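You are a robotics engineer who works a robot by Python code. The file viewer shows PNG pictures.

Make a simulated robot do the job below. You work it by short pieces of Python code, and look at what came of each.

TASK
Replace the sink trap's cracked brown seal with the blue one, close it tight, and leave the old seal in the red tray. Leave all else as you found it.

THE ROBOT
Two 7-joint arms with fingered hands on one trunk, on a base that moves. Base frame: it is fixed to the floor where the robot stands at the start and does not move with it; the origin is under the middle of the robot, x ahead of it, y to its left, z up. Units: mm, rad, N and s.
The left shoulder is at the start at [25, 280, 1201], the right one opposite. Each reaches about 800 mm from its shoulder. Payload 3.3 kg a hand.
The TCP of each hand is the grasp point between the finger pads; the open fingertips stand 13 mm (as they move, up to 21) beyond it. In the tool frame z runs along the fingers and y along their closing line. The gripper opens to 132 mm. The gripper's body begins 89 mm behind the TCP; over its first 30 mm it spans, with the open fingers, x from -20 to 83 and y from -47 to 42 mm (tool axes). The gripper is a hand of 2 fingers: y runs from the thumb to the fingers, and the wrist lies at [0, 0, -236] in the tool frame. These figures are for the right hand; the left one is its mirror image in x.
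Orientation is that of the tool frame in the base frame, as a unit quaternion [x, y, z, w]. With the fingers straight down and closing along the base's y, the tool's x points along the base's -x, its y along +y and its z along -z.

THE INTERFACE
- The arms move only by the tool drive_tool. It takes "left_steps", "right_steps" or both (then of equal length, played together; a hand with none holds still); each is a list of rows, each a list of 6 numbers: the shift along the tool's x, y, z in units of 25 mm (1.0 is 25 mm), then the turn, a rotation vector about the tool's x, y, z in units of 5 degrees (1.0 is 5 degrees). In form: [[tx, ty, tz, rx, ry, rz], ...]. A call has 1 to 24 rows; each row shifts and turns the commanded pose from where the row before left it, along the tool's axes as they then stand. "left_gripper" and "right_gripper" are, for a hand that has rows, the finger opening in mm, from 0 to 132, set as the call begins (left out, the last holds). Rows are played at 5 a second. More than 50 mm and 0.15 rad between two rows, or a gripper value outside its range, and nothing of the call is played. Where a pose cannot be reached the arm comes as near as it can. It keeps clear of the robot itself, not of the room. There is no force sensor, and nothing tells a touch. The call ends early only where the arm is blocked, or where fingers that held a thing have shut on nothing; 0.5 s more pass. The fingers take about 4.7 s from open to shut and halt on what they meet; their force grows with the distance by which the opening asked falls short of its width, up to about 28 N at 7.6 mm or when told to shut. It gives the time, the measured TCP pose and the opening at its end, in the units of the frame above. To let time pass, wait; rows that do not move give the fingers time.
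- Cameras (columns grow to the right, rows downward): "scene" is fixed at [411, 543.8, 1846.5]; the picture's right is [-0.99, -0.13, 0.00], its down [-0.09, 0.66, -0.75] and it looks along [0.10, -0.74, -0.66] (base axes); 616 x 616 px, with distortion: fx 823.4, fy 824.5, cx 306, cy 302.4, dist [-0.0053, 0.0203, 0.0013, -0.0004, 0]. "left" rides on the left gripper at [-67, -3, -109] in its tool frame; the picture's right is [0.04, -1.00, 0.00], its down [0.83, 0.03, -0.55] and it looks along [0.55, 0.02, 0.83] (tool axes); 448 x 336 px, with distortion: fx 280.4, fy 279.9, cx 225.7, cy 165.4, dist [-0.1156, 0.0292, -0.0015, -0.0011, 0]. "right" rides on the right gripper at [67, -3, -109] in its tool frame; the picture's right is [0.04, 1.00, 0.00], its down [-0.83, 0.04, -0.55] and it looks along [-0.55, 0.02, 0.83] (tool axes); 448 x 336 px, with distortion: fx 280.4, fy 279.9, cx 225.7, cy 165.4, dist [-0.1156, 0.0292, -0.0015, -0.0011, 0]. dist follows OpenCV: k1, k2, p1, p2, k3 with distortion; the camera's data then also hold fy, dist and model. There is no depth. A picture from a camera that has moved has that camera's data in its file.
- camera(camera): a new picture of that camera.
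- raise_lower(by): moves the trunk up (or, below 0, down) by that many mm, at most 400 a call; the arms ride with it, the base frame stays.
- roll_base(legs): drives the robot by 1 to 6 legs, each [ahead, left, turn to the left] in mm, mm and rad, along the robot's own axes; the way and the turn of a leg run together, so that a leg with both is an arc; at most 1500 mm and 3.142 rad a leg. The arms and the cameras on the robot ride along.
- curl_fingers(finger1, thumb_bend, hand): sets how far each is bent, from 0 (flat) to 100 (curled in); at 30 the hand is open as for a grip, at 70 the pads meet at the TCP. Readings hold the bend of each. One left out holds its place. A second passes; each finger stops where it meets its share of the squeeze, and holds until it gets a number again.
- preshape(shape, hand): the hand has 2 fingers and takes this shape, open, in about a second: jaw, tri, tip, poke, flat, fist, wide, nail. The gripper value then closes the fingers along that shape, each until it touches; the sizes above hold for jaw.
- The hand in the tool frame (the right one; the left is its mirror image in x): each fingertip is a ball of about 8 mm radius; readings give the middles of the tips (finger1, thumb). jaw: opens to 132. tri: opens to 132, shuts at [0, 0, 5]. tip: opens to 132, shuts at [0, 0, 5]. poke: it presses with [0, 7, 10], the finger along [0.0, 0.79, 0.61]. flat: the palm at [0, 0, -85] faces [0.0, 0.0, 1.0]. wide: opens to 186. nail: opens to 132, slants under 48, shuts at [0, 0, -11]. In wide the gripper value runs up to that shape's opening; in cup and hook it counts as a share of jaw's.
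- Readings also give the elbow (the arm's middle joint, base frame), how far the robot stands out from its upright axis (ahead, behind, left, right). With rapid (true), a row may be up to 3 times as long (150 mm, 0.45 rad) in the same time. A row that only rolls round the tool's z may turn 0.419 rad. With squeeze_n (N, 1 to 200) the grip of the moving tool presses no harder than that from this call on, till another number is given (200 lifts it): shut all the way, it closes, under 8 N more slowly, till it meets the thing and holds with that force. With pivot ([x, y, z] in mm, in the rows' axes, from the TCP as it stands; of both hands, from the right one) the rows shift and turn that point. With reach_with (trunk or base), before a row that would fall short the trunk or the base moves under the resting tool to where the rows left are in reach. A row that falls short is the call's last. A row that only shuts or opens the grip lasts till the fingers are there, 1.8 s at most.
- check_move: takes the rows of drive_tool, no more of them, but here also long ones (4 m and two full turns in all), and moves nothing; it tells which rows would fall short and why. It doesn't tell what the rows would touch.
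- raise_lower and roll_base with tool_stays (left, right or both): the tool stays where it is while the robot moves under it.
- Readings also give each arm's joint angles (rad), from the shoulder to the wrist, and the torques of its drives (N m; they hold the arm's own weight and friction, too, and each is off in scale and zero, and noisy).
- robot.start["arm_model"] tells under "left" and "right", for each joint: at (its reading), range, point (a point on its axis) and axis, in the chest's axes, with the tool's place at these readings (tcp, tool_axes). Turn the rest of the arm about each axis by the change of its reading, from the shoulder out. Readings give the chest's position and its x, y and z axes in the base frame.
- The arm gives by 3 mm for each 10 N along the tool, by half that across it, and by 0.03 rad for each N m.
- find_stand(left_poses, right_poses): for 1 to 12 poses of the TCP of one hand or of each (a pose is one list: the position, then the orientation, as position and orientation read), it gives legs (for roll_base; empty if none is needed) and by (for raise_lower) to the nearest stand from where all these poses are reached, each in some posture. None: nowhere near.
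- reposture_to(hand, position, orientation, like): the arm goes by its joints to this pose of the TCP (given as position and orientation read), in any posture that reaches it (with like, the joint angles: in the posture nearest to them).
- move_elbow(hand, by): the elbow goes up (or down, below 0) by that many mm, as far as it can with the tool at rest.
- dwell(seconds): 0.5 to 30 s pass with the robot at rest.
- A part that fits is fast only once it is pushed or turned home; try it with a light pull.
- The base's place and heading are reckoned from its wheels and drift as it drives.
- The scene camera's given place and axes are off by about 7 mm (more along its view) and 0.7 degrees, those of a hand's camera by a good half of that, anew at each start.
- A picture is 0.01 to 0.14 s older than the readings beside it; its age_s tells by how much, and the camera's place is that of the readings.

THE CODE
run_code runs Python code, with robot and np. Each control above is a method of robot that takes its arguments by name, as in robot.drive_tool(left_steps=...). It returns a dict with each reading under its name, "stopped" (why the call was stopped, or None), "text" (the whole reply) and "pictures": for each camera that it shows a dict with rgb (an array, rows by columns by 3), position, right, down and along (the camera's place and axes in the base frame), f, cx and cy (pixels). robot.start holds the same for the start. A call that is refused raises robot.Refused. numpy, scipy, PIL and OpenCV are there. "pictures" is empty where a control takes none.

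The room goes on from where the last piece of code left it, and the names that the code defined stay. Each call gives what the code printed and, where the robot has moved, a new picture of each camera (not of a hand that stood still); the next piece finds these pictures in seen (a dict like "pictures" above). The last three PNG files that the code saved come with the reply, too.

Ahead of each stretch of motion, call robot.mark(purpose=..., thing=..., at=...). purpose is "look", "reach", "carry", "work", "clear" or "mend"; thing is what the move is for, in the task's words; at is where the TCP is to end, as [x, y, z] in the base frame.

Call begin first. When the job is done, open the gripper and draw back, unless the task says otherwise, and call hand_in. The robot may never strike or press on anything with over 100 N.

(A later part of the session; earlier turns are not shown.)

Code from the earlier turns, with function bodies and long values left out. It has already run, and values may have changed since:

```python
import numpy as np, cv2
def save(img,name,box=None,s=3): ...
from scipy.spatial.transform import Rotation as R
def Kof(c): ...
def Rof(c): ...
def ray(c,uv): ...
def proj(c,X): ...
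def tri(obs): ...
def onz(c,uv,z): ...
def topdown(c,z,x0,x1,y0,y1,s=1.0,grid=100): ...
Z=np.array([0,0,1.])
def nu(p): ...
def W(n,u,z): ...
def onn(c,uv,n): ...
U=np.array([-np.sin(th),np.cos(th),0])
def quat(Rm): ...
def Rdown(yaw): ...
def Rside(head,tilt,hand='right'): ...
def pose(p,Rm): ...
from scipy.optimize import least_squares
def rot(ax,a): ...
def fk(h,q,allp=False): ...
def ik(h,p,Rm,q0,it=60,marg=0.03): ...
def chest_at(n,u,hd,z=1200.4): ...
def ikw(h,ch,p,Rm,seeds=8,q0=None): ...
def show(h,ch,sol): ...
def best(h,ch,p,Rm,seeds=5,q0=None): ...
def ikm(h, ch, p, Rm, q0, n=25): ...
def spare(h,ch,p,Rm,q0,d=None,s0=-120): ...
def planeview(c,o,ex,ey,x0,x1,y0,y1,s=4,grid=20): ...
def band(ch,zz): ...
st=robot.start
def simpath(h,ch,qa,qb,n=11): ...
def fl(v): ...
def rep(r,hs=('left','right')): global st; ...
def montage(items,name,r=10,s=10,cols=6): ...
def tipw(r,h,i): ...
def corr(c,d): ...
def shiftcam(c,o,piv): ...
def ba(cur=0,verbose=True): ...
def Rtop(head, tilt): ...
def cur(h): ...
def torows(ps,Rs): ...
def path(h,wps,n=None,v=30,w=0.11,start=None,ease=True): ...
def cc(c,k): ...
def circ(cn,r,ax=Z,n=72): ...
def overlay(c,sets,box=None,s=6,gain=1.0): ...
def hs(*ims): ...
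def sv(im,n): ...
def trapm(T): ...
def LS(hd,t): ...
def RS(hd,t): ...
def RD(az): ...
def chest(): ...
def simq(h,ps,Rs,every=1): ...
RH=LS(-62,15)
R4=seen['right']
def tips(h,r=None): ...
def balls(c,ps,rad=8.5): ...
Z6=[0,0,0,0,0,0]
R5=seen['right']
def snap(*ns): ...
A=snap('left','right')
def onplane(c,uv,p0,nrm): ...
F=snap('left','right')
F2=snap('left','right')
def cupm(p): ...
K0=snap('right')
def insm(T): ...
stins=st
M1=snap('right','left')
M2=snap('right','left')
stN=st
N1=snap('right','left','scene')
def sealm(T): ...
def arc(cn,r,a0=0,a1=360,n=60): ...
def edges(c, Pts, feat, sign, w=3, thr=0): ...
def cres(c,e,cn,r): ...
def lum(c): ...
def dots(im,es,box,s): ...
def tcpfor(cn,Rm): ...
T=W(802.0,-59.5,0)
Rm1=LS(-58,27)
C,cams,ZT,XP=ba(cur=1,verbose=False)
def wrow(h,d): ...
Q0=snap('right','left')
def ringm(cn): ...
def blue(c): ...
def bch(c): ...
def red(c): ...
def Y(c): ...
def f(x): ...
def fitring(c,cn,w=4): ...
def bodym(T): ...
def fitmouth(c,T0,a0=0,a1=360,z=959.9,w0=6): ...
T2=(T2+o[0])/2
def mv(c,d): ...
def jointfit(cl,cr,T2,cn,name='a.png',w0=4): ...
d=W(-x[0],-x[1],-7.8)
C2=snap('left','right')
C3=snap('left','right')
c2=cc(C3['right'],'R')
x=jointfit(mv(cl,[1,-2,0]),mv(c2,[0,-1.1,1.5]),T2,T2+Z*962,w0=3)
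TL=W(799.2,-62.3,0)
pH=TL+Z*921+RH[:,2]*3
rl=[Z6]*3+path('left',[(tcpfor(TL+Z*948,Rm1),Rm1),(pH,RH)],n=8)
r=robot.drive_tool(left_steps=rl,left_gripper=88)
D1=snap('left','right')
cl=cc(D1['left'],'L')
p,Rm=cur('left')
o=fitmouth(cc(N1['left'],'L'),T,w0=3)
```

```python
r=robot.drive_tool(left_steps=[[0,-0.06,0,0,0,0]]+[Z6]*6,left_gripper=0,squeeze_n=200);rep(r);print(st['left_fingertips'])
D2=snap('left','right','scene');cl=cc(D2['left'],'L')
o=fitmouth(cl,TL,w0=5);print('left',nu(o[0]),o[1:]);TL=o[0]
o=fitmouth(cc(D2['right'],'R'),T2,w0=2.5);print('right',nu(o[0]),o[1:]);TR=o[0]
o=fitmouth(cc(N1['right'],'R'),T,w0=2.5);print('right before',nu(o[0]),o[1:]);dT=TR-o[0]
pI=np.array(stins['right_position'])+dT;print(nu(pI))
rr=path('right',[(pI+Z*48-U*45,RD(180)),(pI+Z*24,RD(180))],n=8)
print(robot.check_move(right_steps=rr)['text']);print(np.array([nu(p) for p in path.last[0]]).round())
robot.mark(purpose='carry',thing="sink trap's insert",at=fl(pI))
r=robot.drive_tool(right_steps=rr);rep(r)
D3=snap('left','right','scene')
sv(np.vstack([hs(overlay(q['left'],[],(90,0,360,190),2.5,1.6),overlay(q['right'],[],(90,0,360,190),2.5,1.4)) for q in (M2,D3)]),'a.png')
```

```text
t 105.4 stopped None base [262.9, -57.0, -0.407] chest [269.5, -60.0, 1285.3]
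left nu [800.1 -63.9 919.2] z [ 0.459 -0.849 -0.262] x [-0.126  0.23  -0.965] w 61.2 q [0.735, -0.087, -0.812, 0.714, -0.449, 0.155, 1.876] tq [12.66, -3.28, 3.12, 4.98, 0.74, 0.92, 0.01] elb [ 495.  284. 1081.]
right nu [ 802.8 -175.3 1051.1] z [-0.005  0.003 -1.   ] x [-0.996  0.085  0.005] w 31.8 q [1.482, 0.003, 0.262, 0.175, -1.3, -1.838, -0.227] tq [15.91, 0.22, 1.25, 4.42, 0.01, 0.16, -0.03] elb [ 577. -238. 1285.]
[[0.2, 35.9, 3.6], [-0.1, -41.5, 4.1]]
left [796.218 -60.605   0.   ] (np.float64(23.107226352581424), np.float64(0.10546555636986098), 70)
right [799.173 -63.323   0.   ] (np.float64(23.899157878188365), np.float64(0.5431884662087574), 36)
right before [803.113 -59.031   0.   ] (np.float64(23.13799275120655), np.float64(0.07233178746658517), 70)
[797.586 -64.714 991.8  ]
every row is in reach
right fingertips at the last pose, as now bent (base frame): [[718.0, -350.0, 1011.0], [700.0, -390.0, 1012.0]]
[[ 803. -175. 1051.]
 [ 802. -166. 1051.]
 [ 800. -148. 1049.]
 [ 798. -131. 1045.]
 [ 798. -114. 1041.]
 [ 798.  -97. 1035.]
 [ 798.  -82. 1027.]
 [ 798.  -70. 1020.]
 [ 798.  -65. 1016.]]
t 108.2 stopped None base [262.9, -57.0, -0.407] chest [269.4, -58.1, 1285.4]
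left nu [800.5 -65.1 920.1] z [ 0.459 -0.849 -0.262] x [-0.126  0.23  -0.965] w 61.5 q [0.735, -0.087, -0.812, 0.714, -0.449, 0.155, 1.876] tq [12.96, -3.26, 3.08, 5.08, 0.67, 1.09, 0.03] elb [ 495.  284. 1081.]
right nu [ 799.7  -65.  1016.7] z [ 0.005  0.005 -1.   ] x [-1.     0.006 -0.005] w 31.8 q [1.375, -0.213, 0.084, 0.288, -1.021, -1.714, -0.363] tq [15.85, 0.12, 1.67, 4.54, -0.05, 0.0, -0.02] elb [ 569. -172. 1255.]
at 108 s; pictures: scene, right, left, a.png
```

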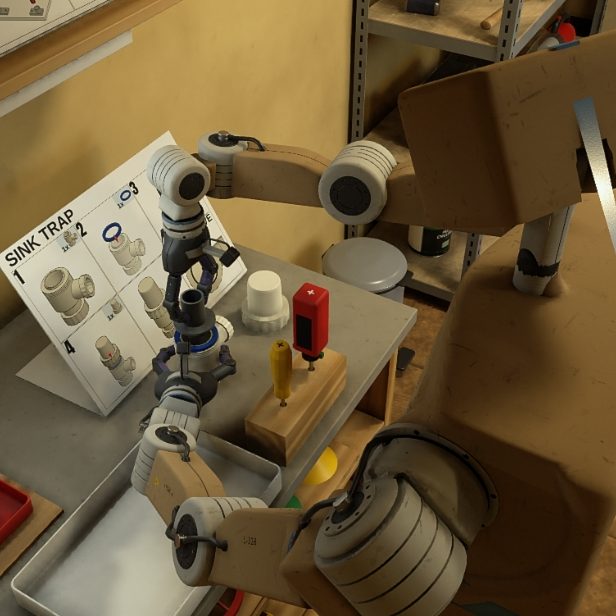

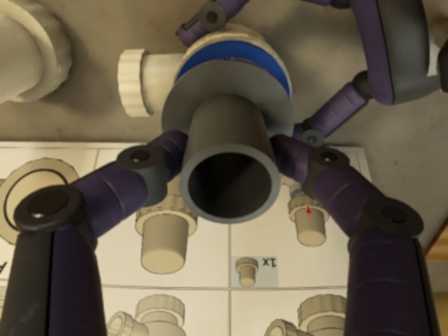

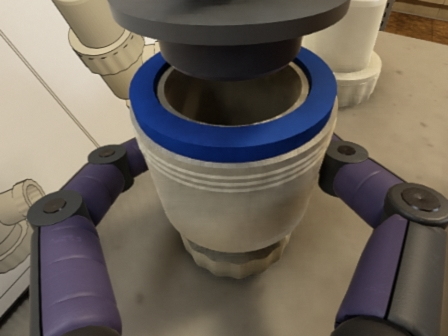

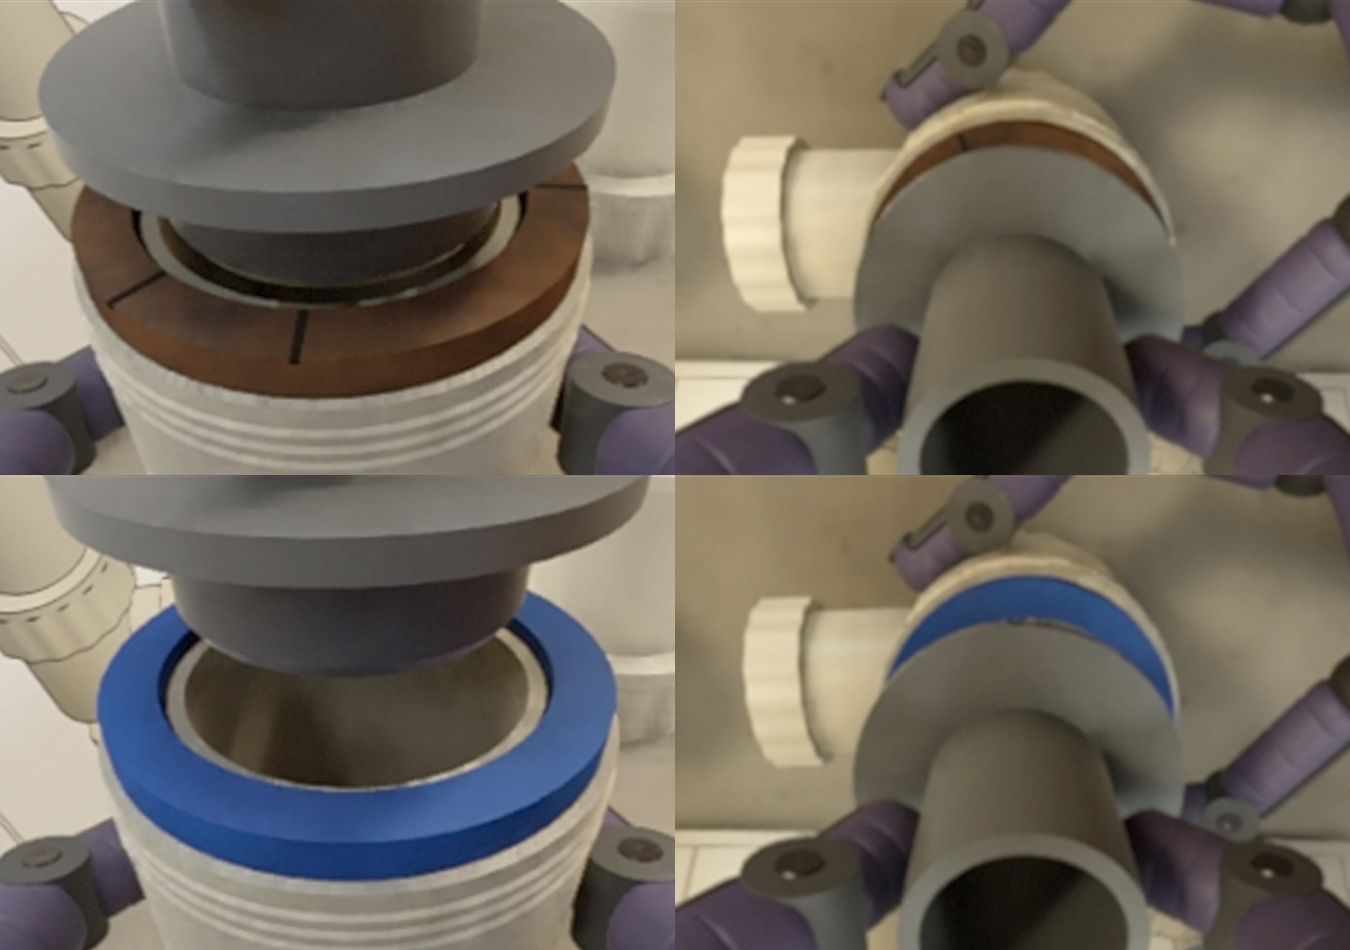

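```python
def fitc(c,cn,r,arcs,feat=None,ws=(5,3,2),free='nu',thr=2):
    feat=lum(c) if feat is None else feat;x=np.r_[nu(cn),r];idx=['nuzr'.index(k) for k in free]
    for w in ws:
        e=np.vstack([edges(c,arc(W(*x[:3]),x[3],a0,a1,max(8,int((a1-a0)/3))),feat,sg,w,thr) for a0,a1,sg in arcs])
        def f(y): z=x.copy();z[idx]+=y-100;return cres(c,e,W(*z[:3]),z[3])
        s=least_squares(f,np.full(len(idx),100.),loss='soft_l1',f_scale=0.3,diff_step=3e-4);x[idx]+=s.x-100
    return x,round(float(np.median(np.abs(s.fun))),2),e
ims=[]
for nm,q,T0 in [('N1',N1,T),('D1',D1,W(799.4,-62.2,0)),('D2',D2,TL)]:
    c=cc(q['left'],'L');m=fitc(c,T0+Z*959.9,23.5,[(0,360,1)],free='nuz');b=fitc(c,T0+Z*902,35.7,[(85,150,-1)]);
    print(nm,'mouth',m[:2],'bottom',b[:2],'lean',(m[0]-b[0])[:2]);box=(120,20,350,290);ims.append(dots(overlay(c,[],box,2,1.4),[m[2],b[2]],box,2))
sv(hs(*ims),'a.png')
sv(hs(*[overlay(q['right'],[],(260,0,448,150),3.5,1.3) for q in (D1,D2)]),'b.png')
for q in (D1,D2):
    c=dict(cams['RN']);c['rgb']=q['right']['rgb'];print(fitc(c,W(798,-63,959.9),23.05,[(0,360,1)],ws=(4,3,2),free='nuz')[:2],fitc(c,W(798,-63,959.9),23.05,[(0,360,1)],ws=(4,3,2))[:2])
```

```text
N1 mouth (array([801.356, -59.874, 960.037,  23.5  ]), 0.19) bottom (array([800.947, -59.457, 902.   ,  35.7  ]), 0.19) lean [ 0.409 -0.418]
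D1 mouth (array([799.308, -62.014, 960.013,  23.5  ]), 0.2) bottom (array([798.896, -61.586, 902.   ,  35.7  ]), 0.1) lean [ 0.412 -0.429]
D2 mouth (array([796.874, -61.847, 959.032,  23.5  ]), 0.1) bottom (array([796.385, -61.083, 902.   ,  35.7  ]), 0.09) lean [ 0.49  -0.765]
(array([799.3  , -62.038, 959.401,  23.05 ]), 0.1) (array([799.16 , -62.325, 959.9  ,  23.05 ]), 0.1)
(array([795.472, -61.841, 959.303,  23.05 ]), 0.1) (array([795.316, -62.181, 959.9  ,  23.05 ]), 0.1)
at 108 s; pictures: a.png, b.png
```

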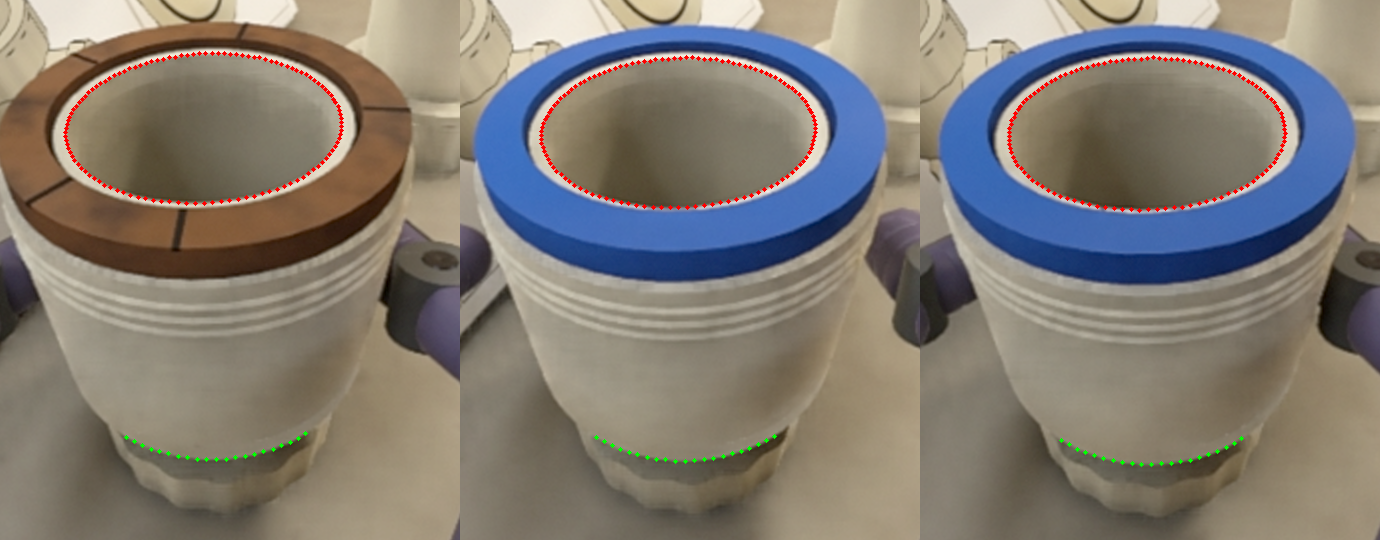

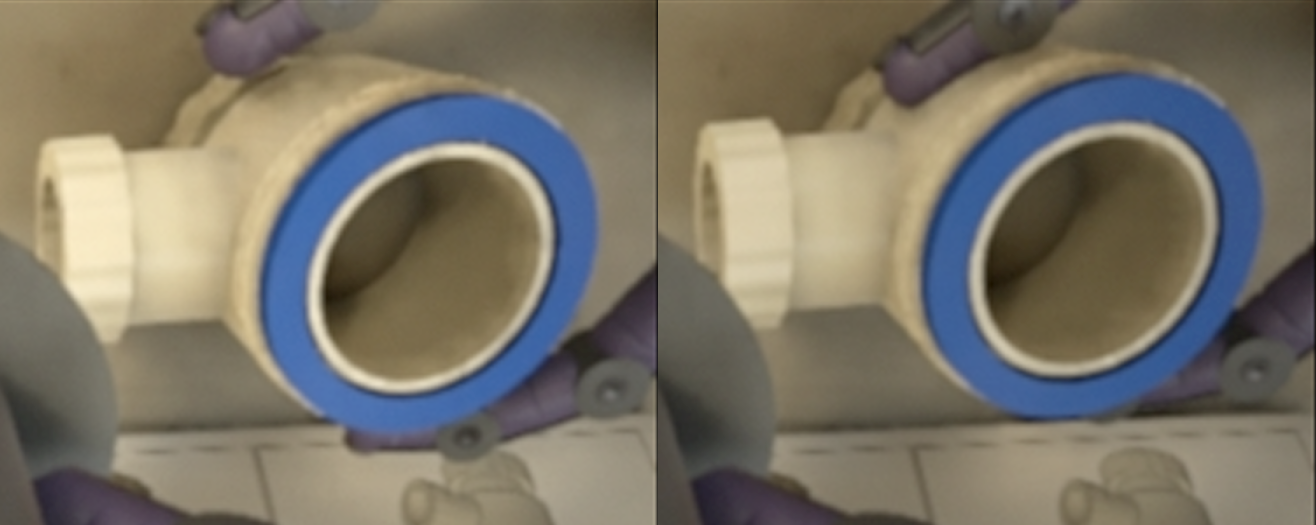

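```python
T3=W(795.6,-62,0)
def relins(q,s,T0,feat,show=None):
    p=np.array(s['right_position']);dz=p[2]-992;c=cc(q['left'],'L');c2=cc(q['right'],'R');pp=p*[1,1,0]
    b=fitc(c,T0+Z*902,35.7,[(85,150,-1)])
    fg=fitc(c,pp+Z*(965.8+dz),33.6,[(70,165,-1)],ws=(10,6,3,2),free='nuz',thr=1)
    fb=fitc(c,W(*fg[0][:3])-4*Z,33.6,[(95,140,-1),(62,78,1),(158,174,1)],ws=(6,3,2),free='nuz',thr=1)
    sp=fitc(c,W(*fg[0][:3])-17*Z,22.3,[(70,165,-1)],feat=bch(c),ws=(8,4,2),free='nuz',thr=0.5)
    so=fitc(c2,T0+Z*956,34.6,[(135,225,1)],feat=Y(c2),ws=(6,3,2));fo=fitc(c2,pp+Z*(1010+dz),18.3,[(-60,60,1)],ws=(6,3,2))
    print(' body',b[:2],'flange top',fg[:2],'bottom',fb[:2],'spigot',sp[:2],'\n  left rel',(fg[0]-b[0])[:2],(fb[0]-b[0])[:2],(sp[0]-b[0])[:2],' right: tcp-seal',nu(p)[:2]-so[0][:2],so[1])
    bx=(90,0,360,190);return hs(dots(overlay(c,[],bx,2.5,1.6),[fg[2],fb[2],sp[2]],bx,2.5),dots(overlay(c2,[],bx,2.5,1.4),[so[2]],bx,2.5))
sM2={'right_position':W(800.6,-60.2,1005.7)}
sv(np.vstack([relins(M2,sM2,T,None),relins(D3,st,T3,None)]),'a.png')
c2=cc(M1['right'],'R');so=fitc(c2,T+Z*956,34.6,[(135,225,1)],feat=Y(c2),ws=(6,3,2));print('seated ref',nu(np.array(stins['right_position']))[:2]-so[0][:2])
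```

```text
body (array([800.886, -58.917, 902.   ,  35.7  ]), 0.11) flange top (array([801.542, -60.509, 980.005,  33.6  ]), 0.1) bottom (array([801.575, -60.536, 975.848,  33.6  ]), 0.1) spigot (array([802.401, -62.394, 958.919,  22.3  ]), 0.1) 
  left rel [ 0.656 -1.592] [ 0.689 -1.62 ] [ 1.515 -3.478]  right: tcp-seal [-1.634 -2.021] 0.09
 body (array([795.733, -60.834, 902.   ,  35.7  ]), 0.11) flange top (array([798.505, -65.434, 990.   ,  33.6  ]), 0.11) bottom (array([798.723, -65.565, 985.753,  33.6  ]), 0.1) spigot (array([798.416, -64.821, 970.943,  22.3  ]), 0.46) 
  left rel [ 2.772 -4.601] [ 2.991 -4.732] [ 2.684 -3.987]  right: tcp-seal [ 2.595 -4.916] 0.11
seated ref [0.312 0.011]
at 108 s; pictures: a.png
```

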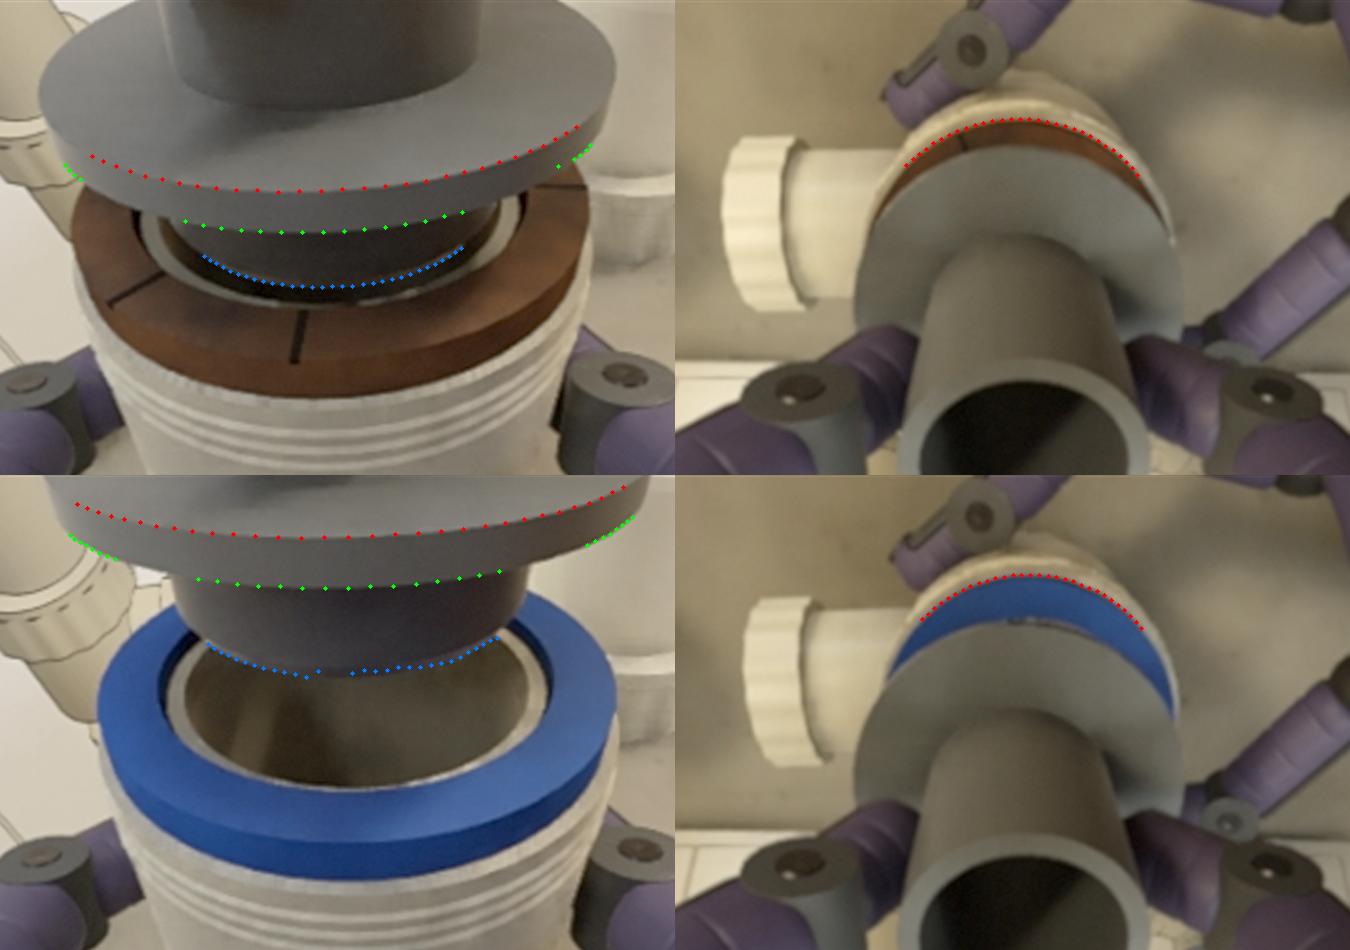

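```python
d=W(-2.6,3.6,-7)
r=robot.drive_tool(right_steps=[wrow('right',d*k) for k in (0.45,0.4,0.15)]);rep(r,['right'])
D4=snap('left','right')
sv(np.vstack([relins(M2,sM2,T,None),relins(D4,st,T3,None)]),'a.png')
```

```text
t 109.2 stopped None base [262.9, -57.0, -0.407] chest [269.4, -58.0, 1285.4]
right nu [ 794.1  -60.2 1009.6] z [ 0.005  0.003 -1.   ] x [-1.     0.006 -0.005] w 31.8 q [1.358, -0.22, 0.072, 0.298, -1.035, -1.707, -0.342] tq [15.37, -1.06, 0.98, 4.65, -0.09, 0.17, 0.0] elb [ 570. -165. 1252.]
 body (array([800.886, -58.917, 902.   ,  35.7  ]), 0.11) flange top (array([801.542, -60.509, 980.005,  33.6  ]), 0.1) bottom (array([801.575, -60.536, 975.848,  33.6  ]), 0.1) spigot (array([802.401, -62.394, 958.919,  22.3  ]), 0.1) 
  left rel [ 0.656 -1.592] [ 0.689 -1.62 ] [ 1.515 -3.478]  right: tcp-seal [-1.634 -2.021] 0.09
 body (array([795.765, -60.815, 902.   ,  35.7  ]), 0.09) flange top (array([795.616, -61.472, 983.25 ,  33.6  ]), 0.1) bottom (array([795.671, -61.252, 979.228,  33.6  ]), 0.11) spigot (array([796.721, -63.159, 962.143,  22.3  ]), 0.11) 
  left rel [-0.149 -0.657] [-0.093 -0.437] [ 0.956 -2.345]  right: tcp-seal [-2.73   0.235] 0.11
at 109 s; pictures: scene, right, a.png
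```

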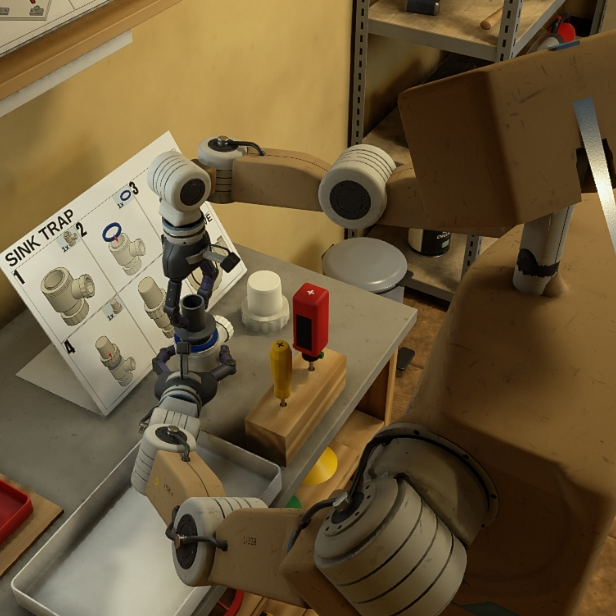

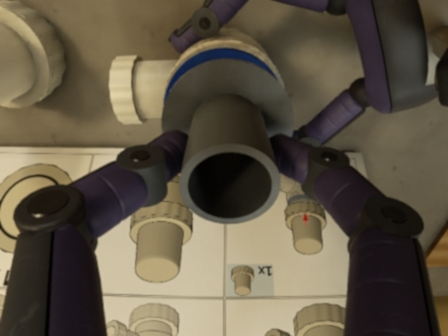

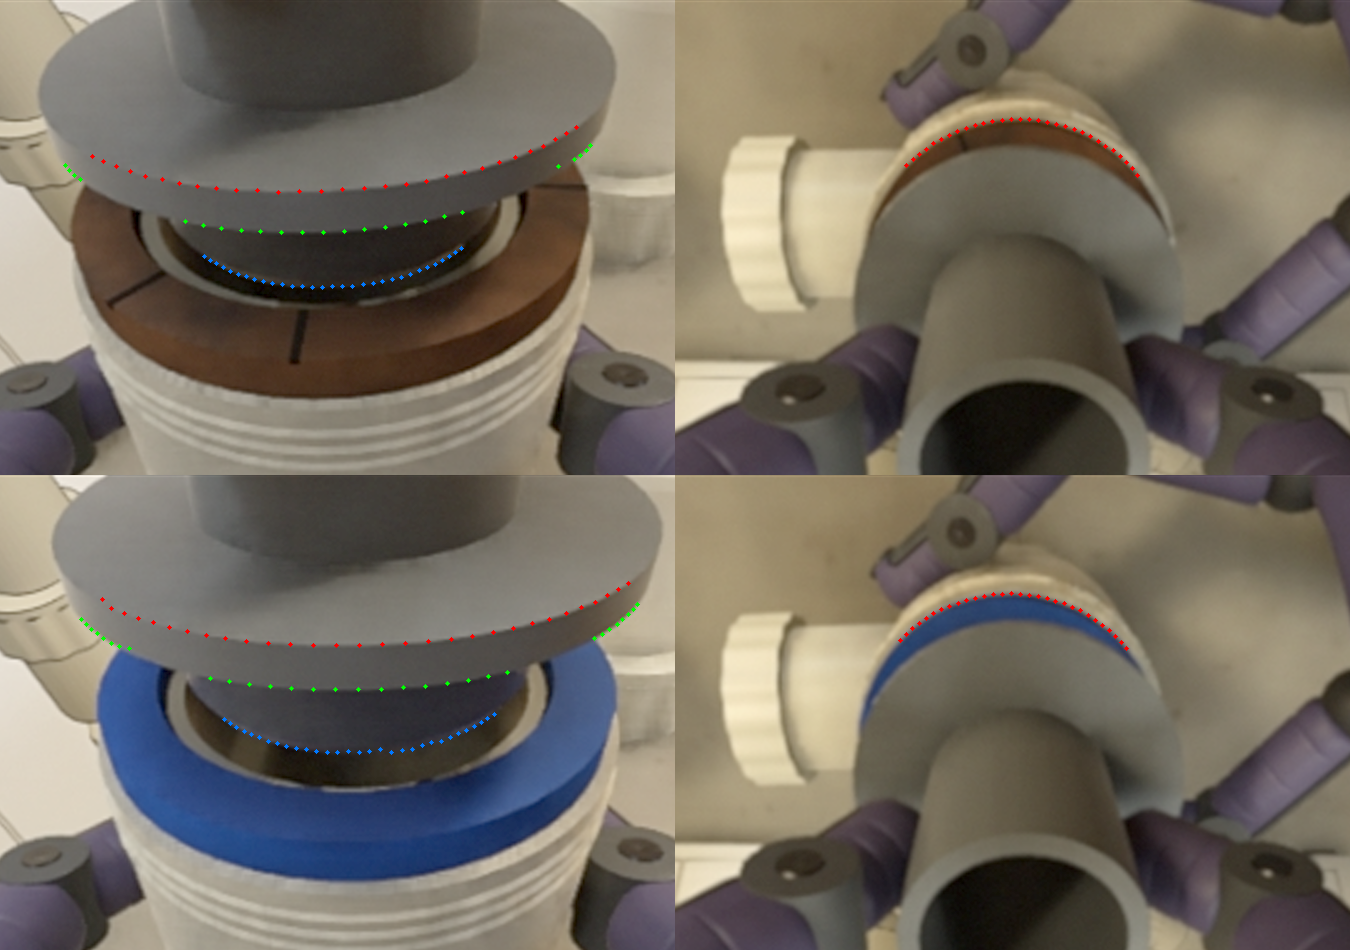

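```python
rr=[wrow('right',W(0.7,-0.6,-1.5))]+[wrow('right',-Z*d) for d in (2.5,4,5,3.5,2)]
r=robot.drive_tool(right_steps=rr);rep(r)
D5=snap('left','right')
for q,T0 in ((M1,T),(D5,T3)):
    c=cc(q['left'],'L');print(fitc(c,T0+Z*965.8,33.6,[(70,165,-1)],ws=(6,3,2),free='nuz',thr=1)[:2],fitc(c,T0+Z*902,35.7,[(85,150,-1)])[:2])
sv(np.vstack([hs(overlay(q['left'],[],(90,0,360,190),2.5,1.6),overlay(q['right'],[],(90,0,360,190),2.5,1.4)) for q in (M1,D5)]),'a.png')
```

```text
t 110.5 stopped None base [262.9, -57.0, -0.407] chest [269.4, -58.1, 1285.4]
left nu [800.5 -65.2 920.1] z [ 0.459 -0.849 -0.262] x [-0.126  0.23  -0.965] w 61.5 q [0.735, -0.087, -0.812, 0.714, -0.449, 0.155, 1.876] tq [12.52, -3.3, 3.16, 5.48, 0.65, 1.07, 0.01] elb [ 495.  284. 1081.]
right nu [795.  -61.4 991.5] z [ 0.005  0.003 -1.   ] x [-1.     0.006 -0.005] w 31.8 q [1.318, -0.215, 0.028, 0.318, -1.002, -1.667, -0.372] tq [15.19, -1.59, 1.29, 4.59, -0.14, 0.17, 0.02] elb [ 569. -165. 1239.]
(array([799.738, -54.216, 972.213,  33.6  ]), 0.47) (array([800.909, -58.992, 902.   ,  35.7  ]), 0.17)
(array([795.546, -61.932, 965.   ,  33.6  ]), 0.12) (array([795.727, -60.815, 902.   ,  35.7  ]), 0.09)
at 111 s; pictures: scene, right, a.png
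```

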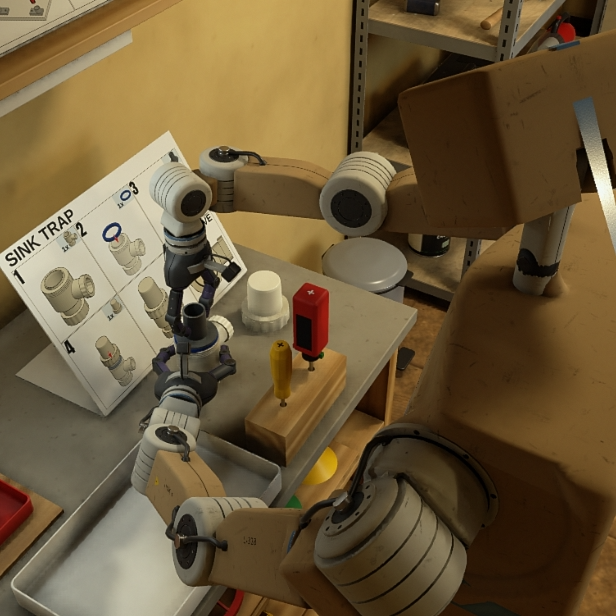

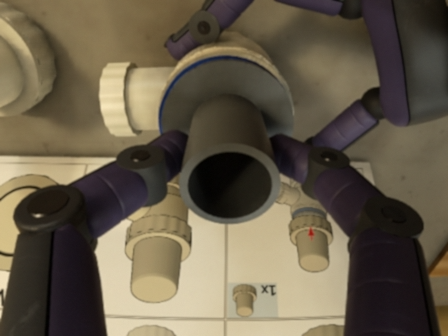

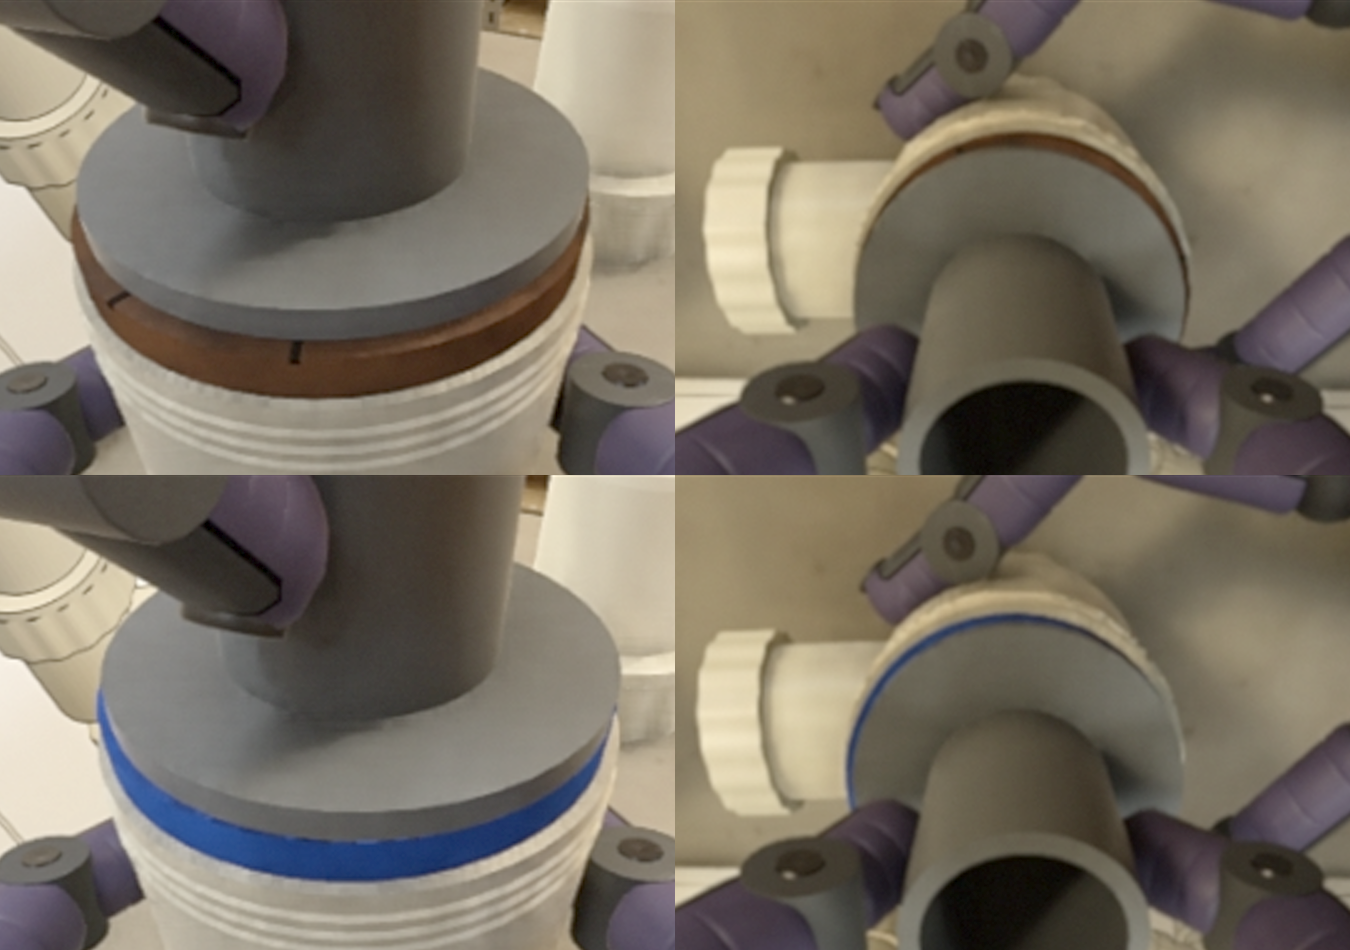

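```python
def cuptop(c,cn,az,ws=(8,4,2)):
    return fitc(c,cn,28,[(az+105,az+255,-1)],ws=ws,free='nu',thr=2)
for nm,q,z,a in [('R5',R5,1027.5,-50),('F',F['right'],1030.5,-55),('F2',F2['right'],1033.6,-55),('R4',R4,1027.5,-20)]:
    print(nm,cuptop(cc(q,'R'),T+Z*z,a)[:2])
o=cuptop(cc(K0['right'],'R'),W(787,-245,944),-75);print('K0',o[:2]);PC=W(o[0][0],o[0][1],0)
print('N1',fitc(cams['RN'],PC+Z*944,28,[(-130,40,-1)],ws=(5,3,2),free='nuz')[:2])
p0,R0_=cur('right')
robot.mark(purpose='clear',thing="sink trap's insert",at=fl(p0+Z*50))
r=robot.drive_tool(right_steps=[Z6]*3,right_gripper=56);rep(r,['right'])
rr=path('right',[(p0+Z*48,R0_),(W(800,-110,1047),RD(-155)),(W(795,-200,1025),RD(-108)),(PC+Z*975,RD(-75)),(PC+Z*912,RD(-75))],w=0.14,v=26)
print(len(rr),np.abs(np.array(rr)[:,3:]).max(),robot.check_move(right_steps=rr)['text'])
robot.mark(purpose='reach',thing="sink trap's cup",at=fl(PC+Z*912))
r=robot.drive_tool(right_steps=rr,right_gripper=74);rep(r,['right']);print(st['right_fingertips'])
E1=snap('left','right');c=cc(E1['right'],'R');o=cuptop(c,PC+Z*944,-75);print(o[:2])
sv(hs(overlay(E1['left'],[],None,1.5,1.3),dots(overlay(c,cupm(cur('right')[0])+[balls(c,tips('right'),8)],None,1.5),[o[2]],(0,0),1.5)),'a.png')
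```

```text
R5 (array([ 803.374,  -61.7  , 1027.5  ,   28.   ]), 0.39)
F (array([ 802.02 ,  -60.156, 1030.5  ,   28.   ]), 0.2)
F2 (array([ 800.197,  -58.799, 1033.6  ,   28.   ]), 0.1)
R4 (array([ 802.142,  -61.823, 1027.5  ,   28.   ]), 0.01)
K0 (array([ 785.304, -245.38 ,  944.   ,   28.   ]), 0.29)
N1 (array([ 784.827, -242.985,  945.503,   28.   ]), 0.1)
t 112.1 stopped None base [262.9, -57.0, -0.407] chest [269.3, -58.0, 1285.4]
right nu [797.  -61.2 990.2] z [ 0.005  0.003 -1.   ] x [-1.     0.006 -0.005] w 56.4 q [1.316, -0.215, 0.026, 0.318, -0.997, -1.663, -0.375] tq [15.38, -0.86, 1.37, 4.51, -0.03, 0.13, -0.06] elb [ 569. -171. 1240.]
19 1.5906562070588646 every row is in reach
right fingertips at the last pose, as now bent (base frame): [[590.0, -528.0, 908.0], [662.0, -538.0, 909.0]]
t 116.4 stopped None base [262.9, -57.0, -0.407] chest [269.6, -58.5, 1284.5]
right nu [ 783.6 -247.8  913.7] z [-0.006 -0.004 -1.   ] x [ 0.264 -0.965  0.002] w 72.4 q [1.262, 0.194, -0.312, 0.246, -1.344, -1.208, -2.166] tq [14.95, 1.47, 1.97, 4.07, -0.11, 0.22, -0.01] elb [ 569. -277. 1223.]
[[0.3, 45.4, 5.4], [0.3, -45.5, 4.1]]
(array([ 785.554, -242.642,  944.   ,   28.   ]), 0.1)
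at 116 s; pictures: scene, right, a.png
```

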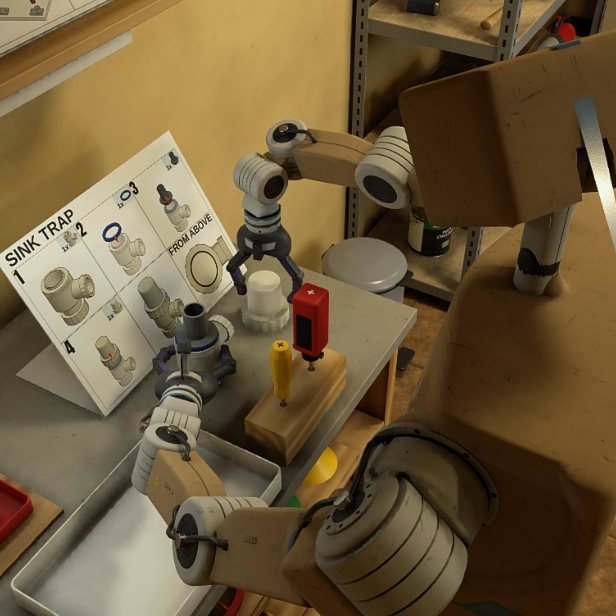

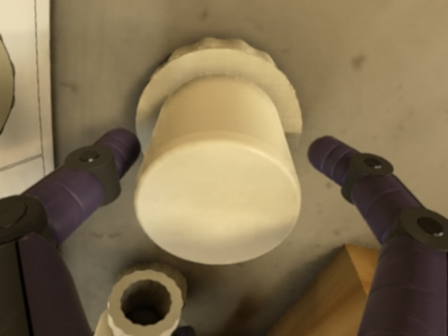

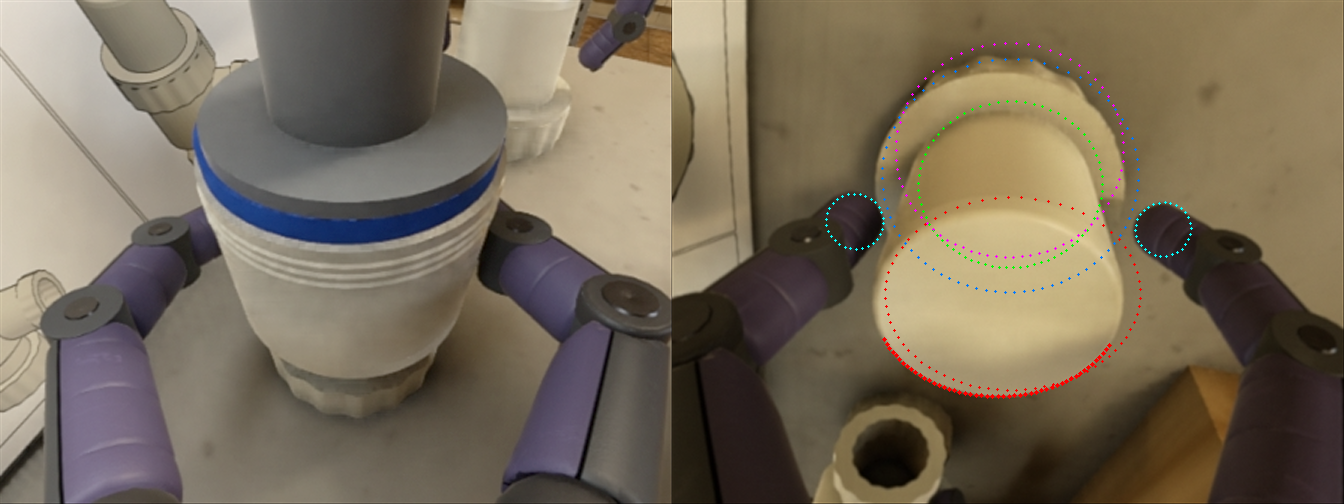

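```python
d=W(2.1,4.6,-1.5)
r=robot.drive_tool(right_steps=[wrow('right',d*0.6),wrow('right',d*0.4)],right_gripper=68);rep(r,['right'])
E2=snap('right');c=cc(E2['right'],'R');p,Rm=cur('right');o=cuptop(c,p+Z*32,-75);off=Rm.T@(W(*o[0][:3])-p);print(o[:2],'in tool',off)
if np.hypot(*off[:2])<1.5:
    r=robot.drive_tool(right_steps=[[off[0]/25*0.7,off[1]/25*0.7,0,0,0,0]]+[Z6]*4,right_gripper=0,squeeze_n=200);rep(r,['right']);print(st['right_fingertips'])
    E3=snap('right');c=cc(E3['right'],'R');p,Rm=cur('right');o=cuptop(c,p+Z*32,-75);off=Rm.T@(W(*o[0][:3])-p);print(o[:2],'in tool',off)
sv(hs(overlay(A['right'],[],None,1.5),dots(overlay(c,cupm(cur('right')[0]),None,1.5),[o[2]],(0,0),1.5)),'a.png')
```

```text
t 118.1 stopped None base [262.9, -57.0, -0.407] chest [268.9, -58.9, 1283.6]
right nu [ 786.1 -242.4  912.8] z [-0.006 -0.004 -1.   ] x [ 0.264 -0.965  0.002] w 67.6 q [1.251, 0.178, -0.267, 0.25, -1.302, -1.251, -2.203] tq [15.06, 0.53, 1.84, 4.13, -0.12, 0.14, 0.01] elb [ 565. -276. 1217.]
(array([ 786.009, -245.878,  944.8  ,   28.   ]), 0.26) in tool [  3.376   1.234 -31.986]
at 118 s; pictures: scene, right, a.png
```

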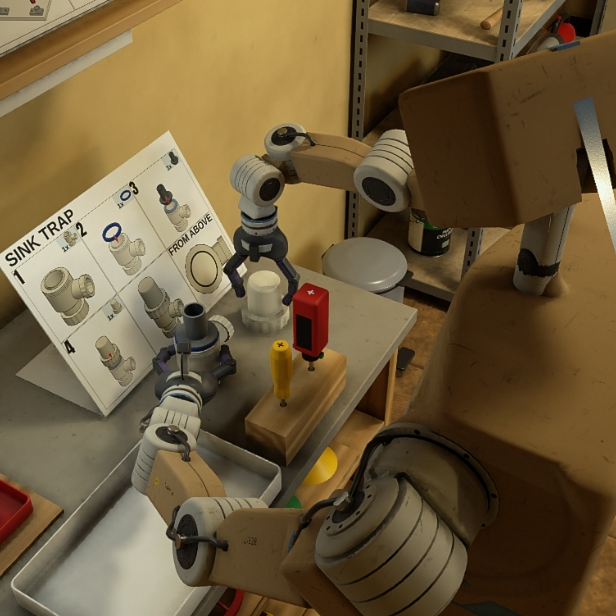

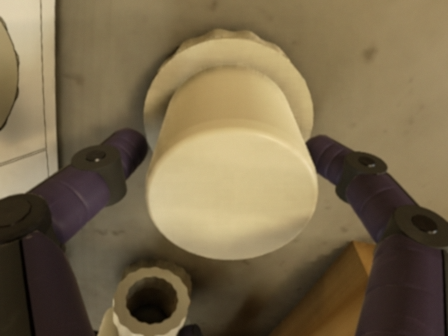

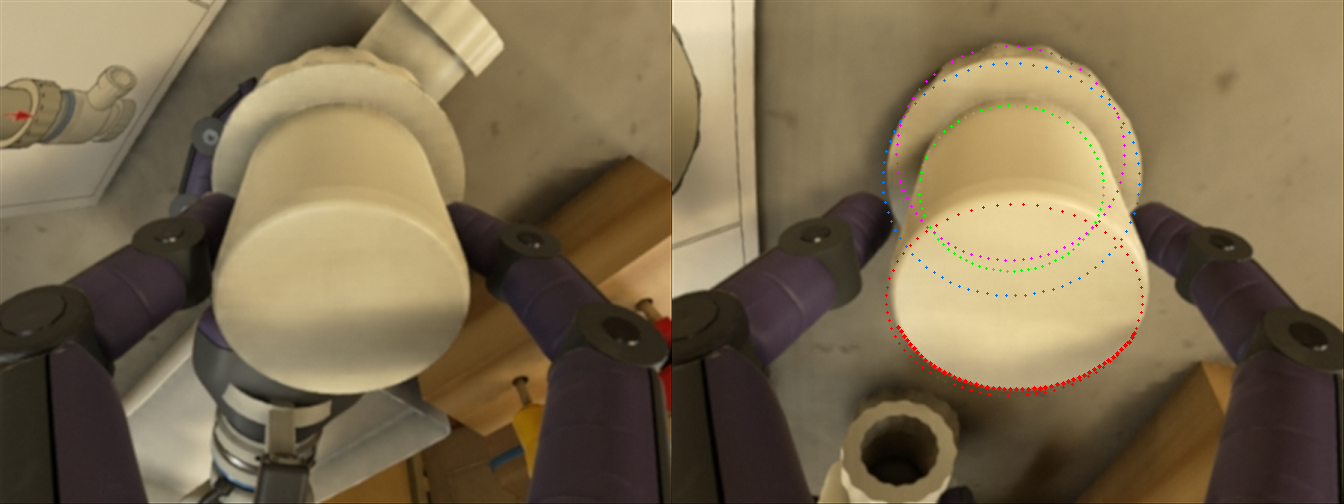

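```python
r=robot.drive_tool(right_steps=[[1.8/25,1.0/25,0,0,0,0]]+[Z6]*4,right_gripper=0,squeeze_n=200);rep(r,['right']);print(st['right_fingertips'])
E3=snap('right');c=cc(E3['right'],'R');p,Rm=cur('right');o=cuptop(c,p+Z*32,-75);off=Rm.T@(W(*o[0][:3])-p);print(o[:2],'in tool',off)
sv(hs(overlay(A['right'],[],(120,10,340,280),3),overlay(c,[],(120,10,340,280),3)),'a.png')
```

```text
t 119.2 stopped None base [262.9, -57.0, -0.407] chest [268.9, -59.0, 1283.6]
right nu [ 786.1 -242.9  911.5] z [-0.006 -0.004 -1.   ] x [ 0.264 -0.965  0.002] w 53.0 q [1.25, 0.182, -0.269, 0.253, -1.306, -1.25, -2.203] tq [15.46, 0.38, 2.11, 4.17, -0.04, 0.12, 0.0] elb [ 564. -274. 1216.]
[[-0.4, 35.5, 5.1], [-0.1, -34.0, 4.3]]
(array([ 785.32 , -246.017,  943.5  ,   28.   ]), 0.1) in tool [  2.905   1.791 -31.983]
at 119 s; pictures: scene, right, a.png
```

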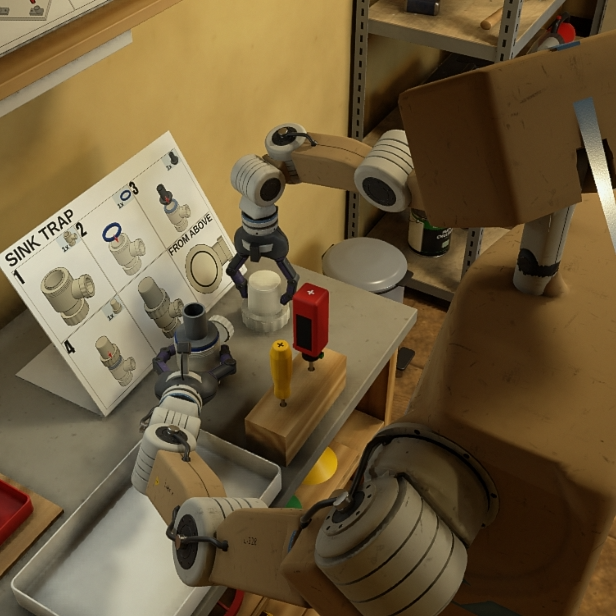

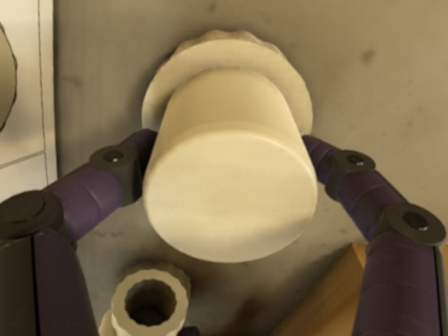

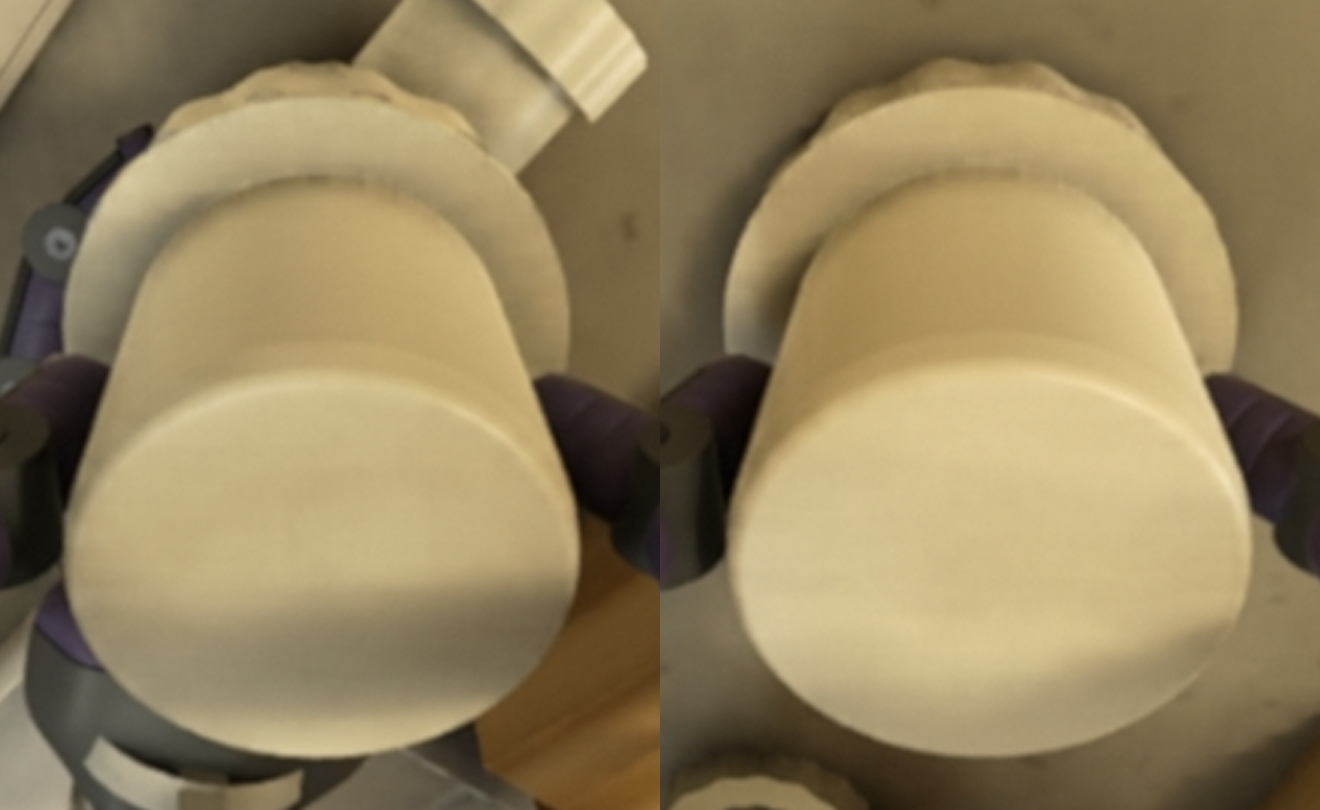

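```python
p0,R0_=cur('right');Rc_=rot(Z,np.radians(27))@R0_
T3=W(795.6,-61.8,0);coff=np.array([1.3,1.2,0]);pC=T3-Rc_@coff*[1,1,0]
rr=path('right',[(p0+Z*45,R0_),(W(792,-225,1015),rot(Z,np.radians(6))@R0_),(W(802,-140,1076),rot(Z,np.radians(18))@R0_),(pC+Z*1074,Rc_),(pC+Z*1024,Rc_)],v=24)
print(len(rr),robot.check_move(right_steps=rr)['text']);print(np.array([nu(p) for p in path.last[0]]).round())
```

```text
16 every row is in reach
right fingertips at the last pose, as now bent (base frame): [[674.0, -379.0, 1019.0], [740.0, -356.0, 1020.0]]
[[ 786. -243.  912.]
 [ 786. -243.  923.]
 [ 786. -243.  947.]
 [ 787. -242.  970.]
 [ 789. -235.  994.]
 [ 792. -225. 1014.]
 [ 794. -213. 1032.]
 [ 797. -195. 1050.]
 [ 800. -174. 1065.]
 [ 802. -152. 1075.]
 [ 802. -129. 1076.]
 [ 800.  -99. 1076.]
 [ 797.  -71. 1075.]
 [ 796.  -60. 1074.]
 [ 796.  -60. 1058.]
 [ 796.  -60. 1035.]
 [ 796.  -60. 1024.]]
at 119 s; pictures: scene
```

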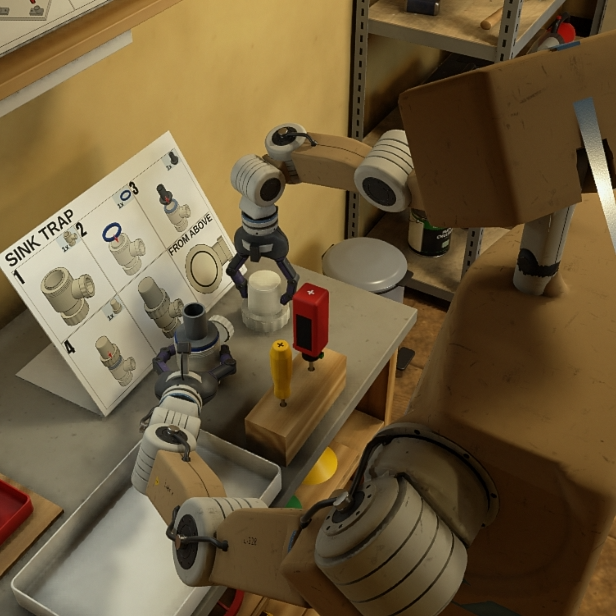

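```python
ps,Rs_=path.last;ps=list(ps[:14])+[pC+Z*z for z in (1066,1052,1038,1028,1024)];Rs_=list(Rs_[:14])+[Rc_]*5
robot.mark(purpose='carry',thing="sink trap's cup",at=fl(pC+Z*1003))
r=robot.drive_tool(right_steps=torows(ps,Rs_));rep(r)
F1=snap('left','right','scene')
cl=cc(F1['left'],'L');p=cur('right')[0]
sv(hs(overlay(cl,cupm(T3+Z*(p[2]+1.5)),None,1.6,1.4),overlay(F1['right'],[],(100,0,360,280),2)),'a.png')
sv(overlay(cc(F1['scene'],'S'),cupm(T3+Z*(p[2]+1.5)),(140,240,250,400),6,1.3),'b.png')
```

```text
t 123.9 stopped None base [262.9, -57.0, -0.407] chest [271.6, -58.6, 1286.3]
left nu [800.2 -64.5 919.8] z [ 0.456 -0.851 -0.262] x [-0.126  0.23  -0.965] w 61.5 q [0.737, -0.089, -0.813, 0.709, -0.447, 0.159, 1.874] tq [12.58, -3.31, 3.02, 5.64, 0.6, 0.99, 0.01] elb [ 496.  288. 1086.]
right nu [ 795.7  -61.  1025. ] z [-0.001 -0.004 -1.   ] x [ 0.671 -0.742  0.002] w 52.9 q [1.405, -0.222, 0.091, 0.255, -1.023, -1.724, -2.66] tq [16.13, -0.27, 1.6, 4.34, -0.06, 0.11, -0.05] elb [ 571. -168. 1262.]
at 124 s; pictures: scene, right, a.png, b.png
```

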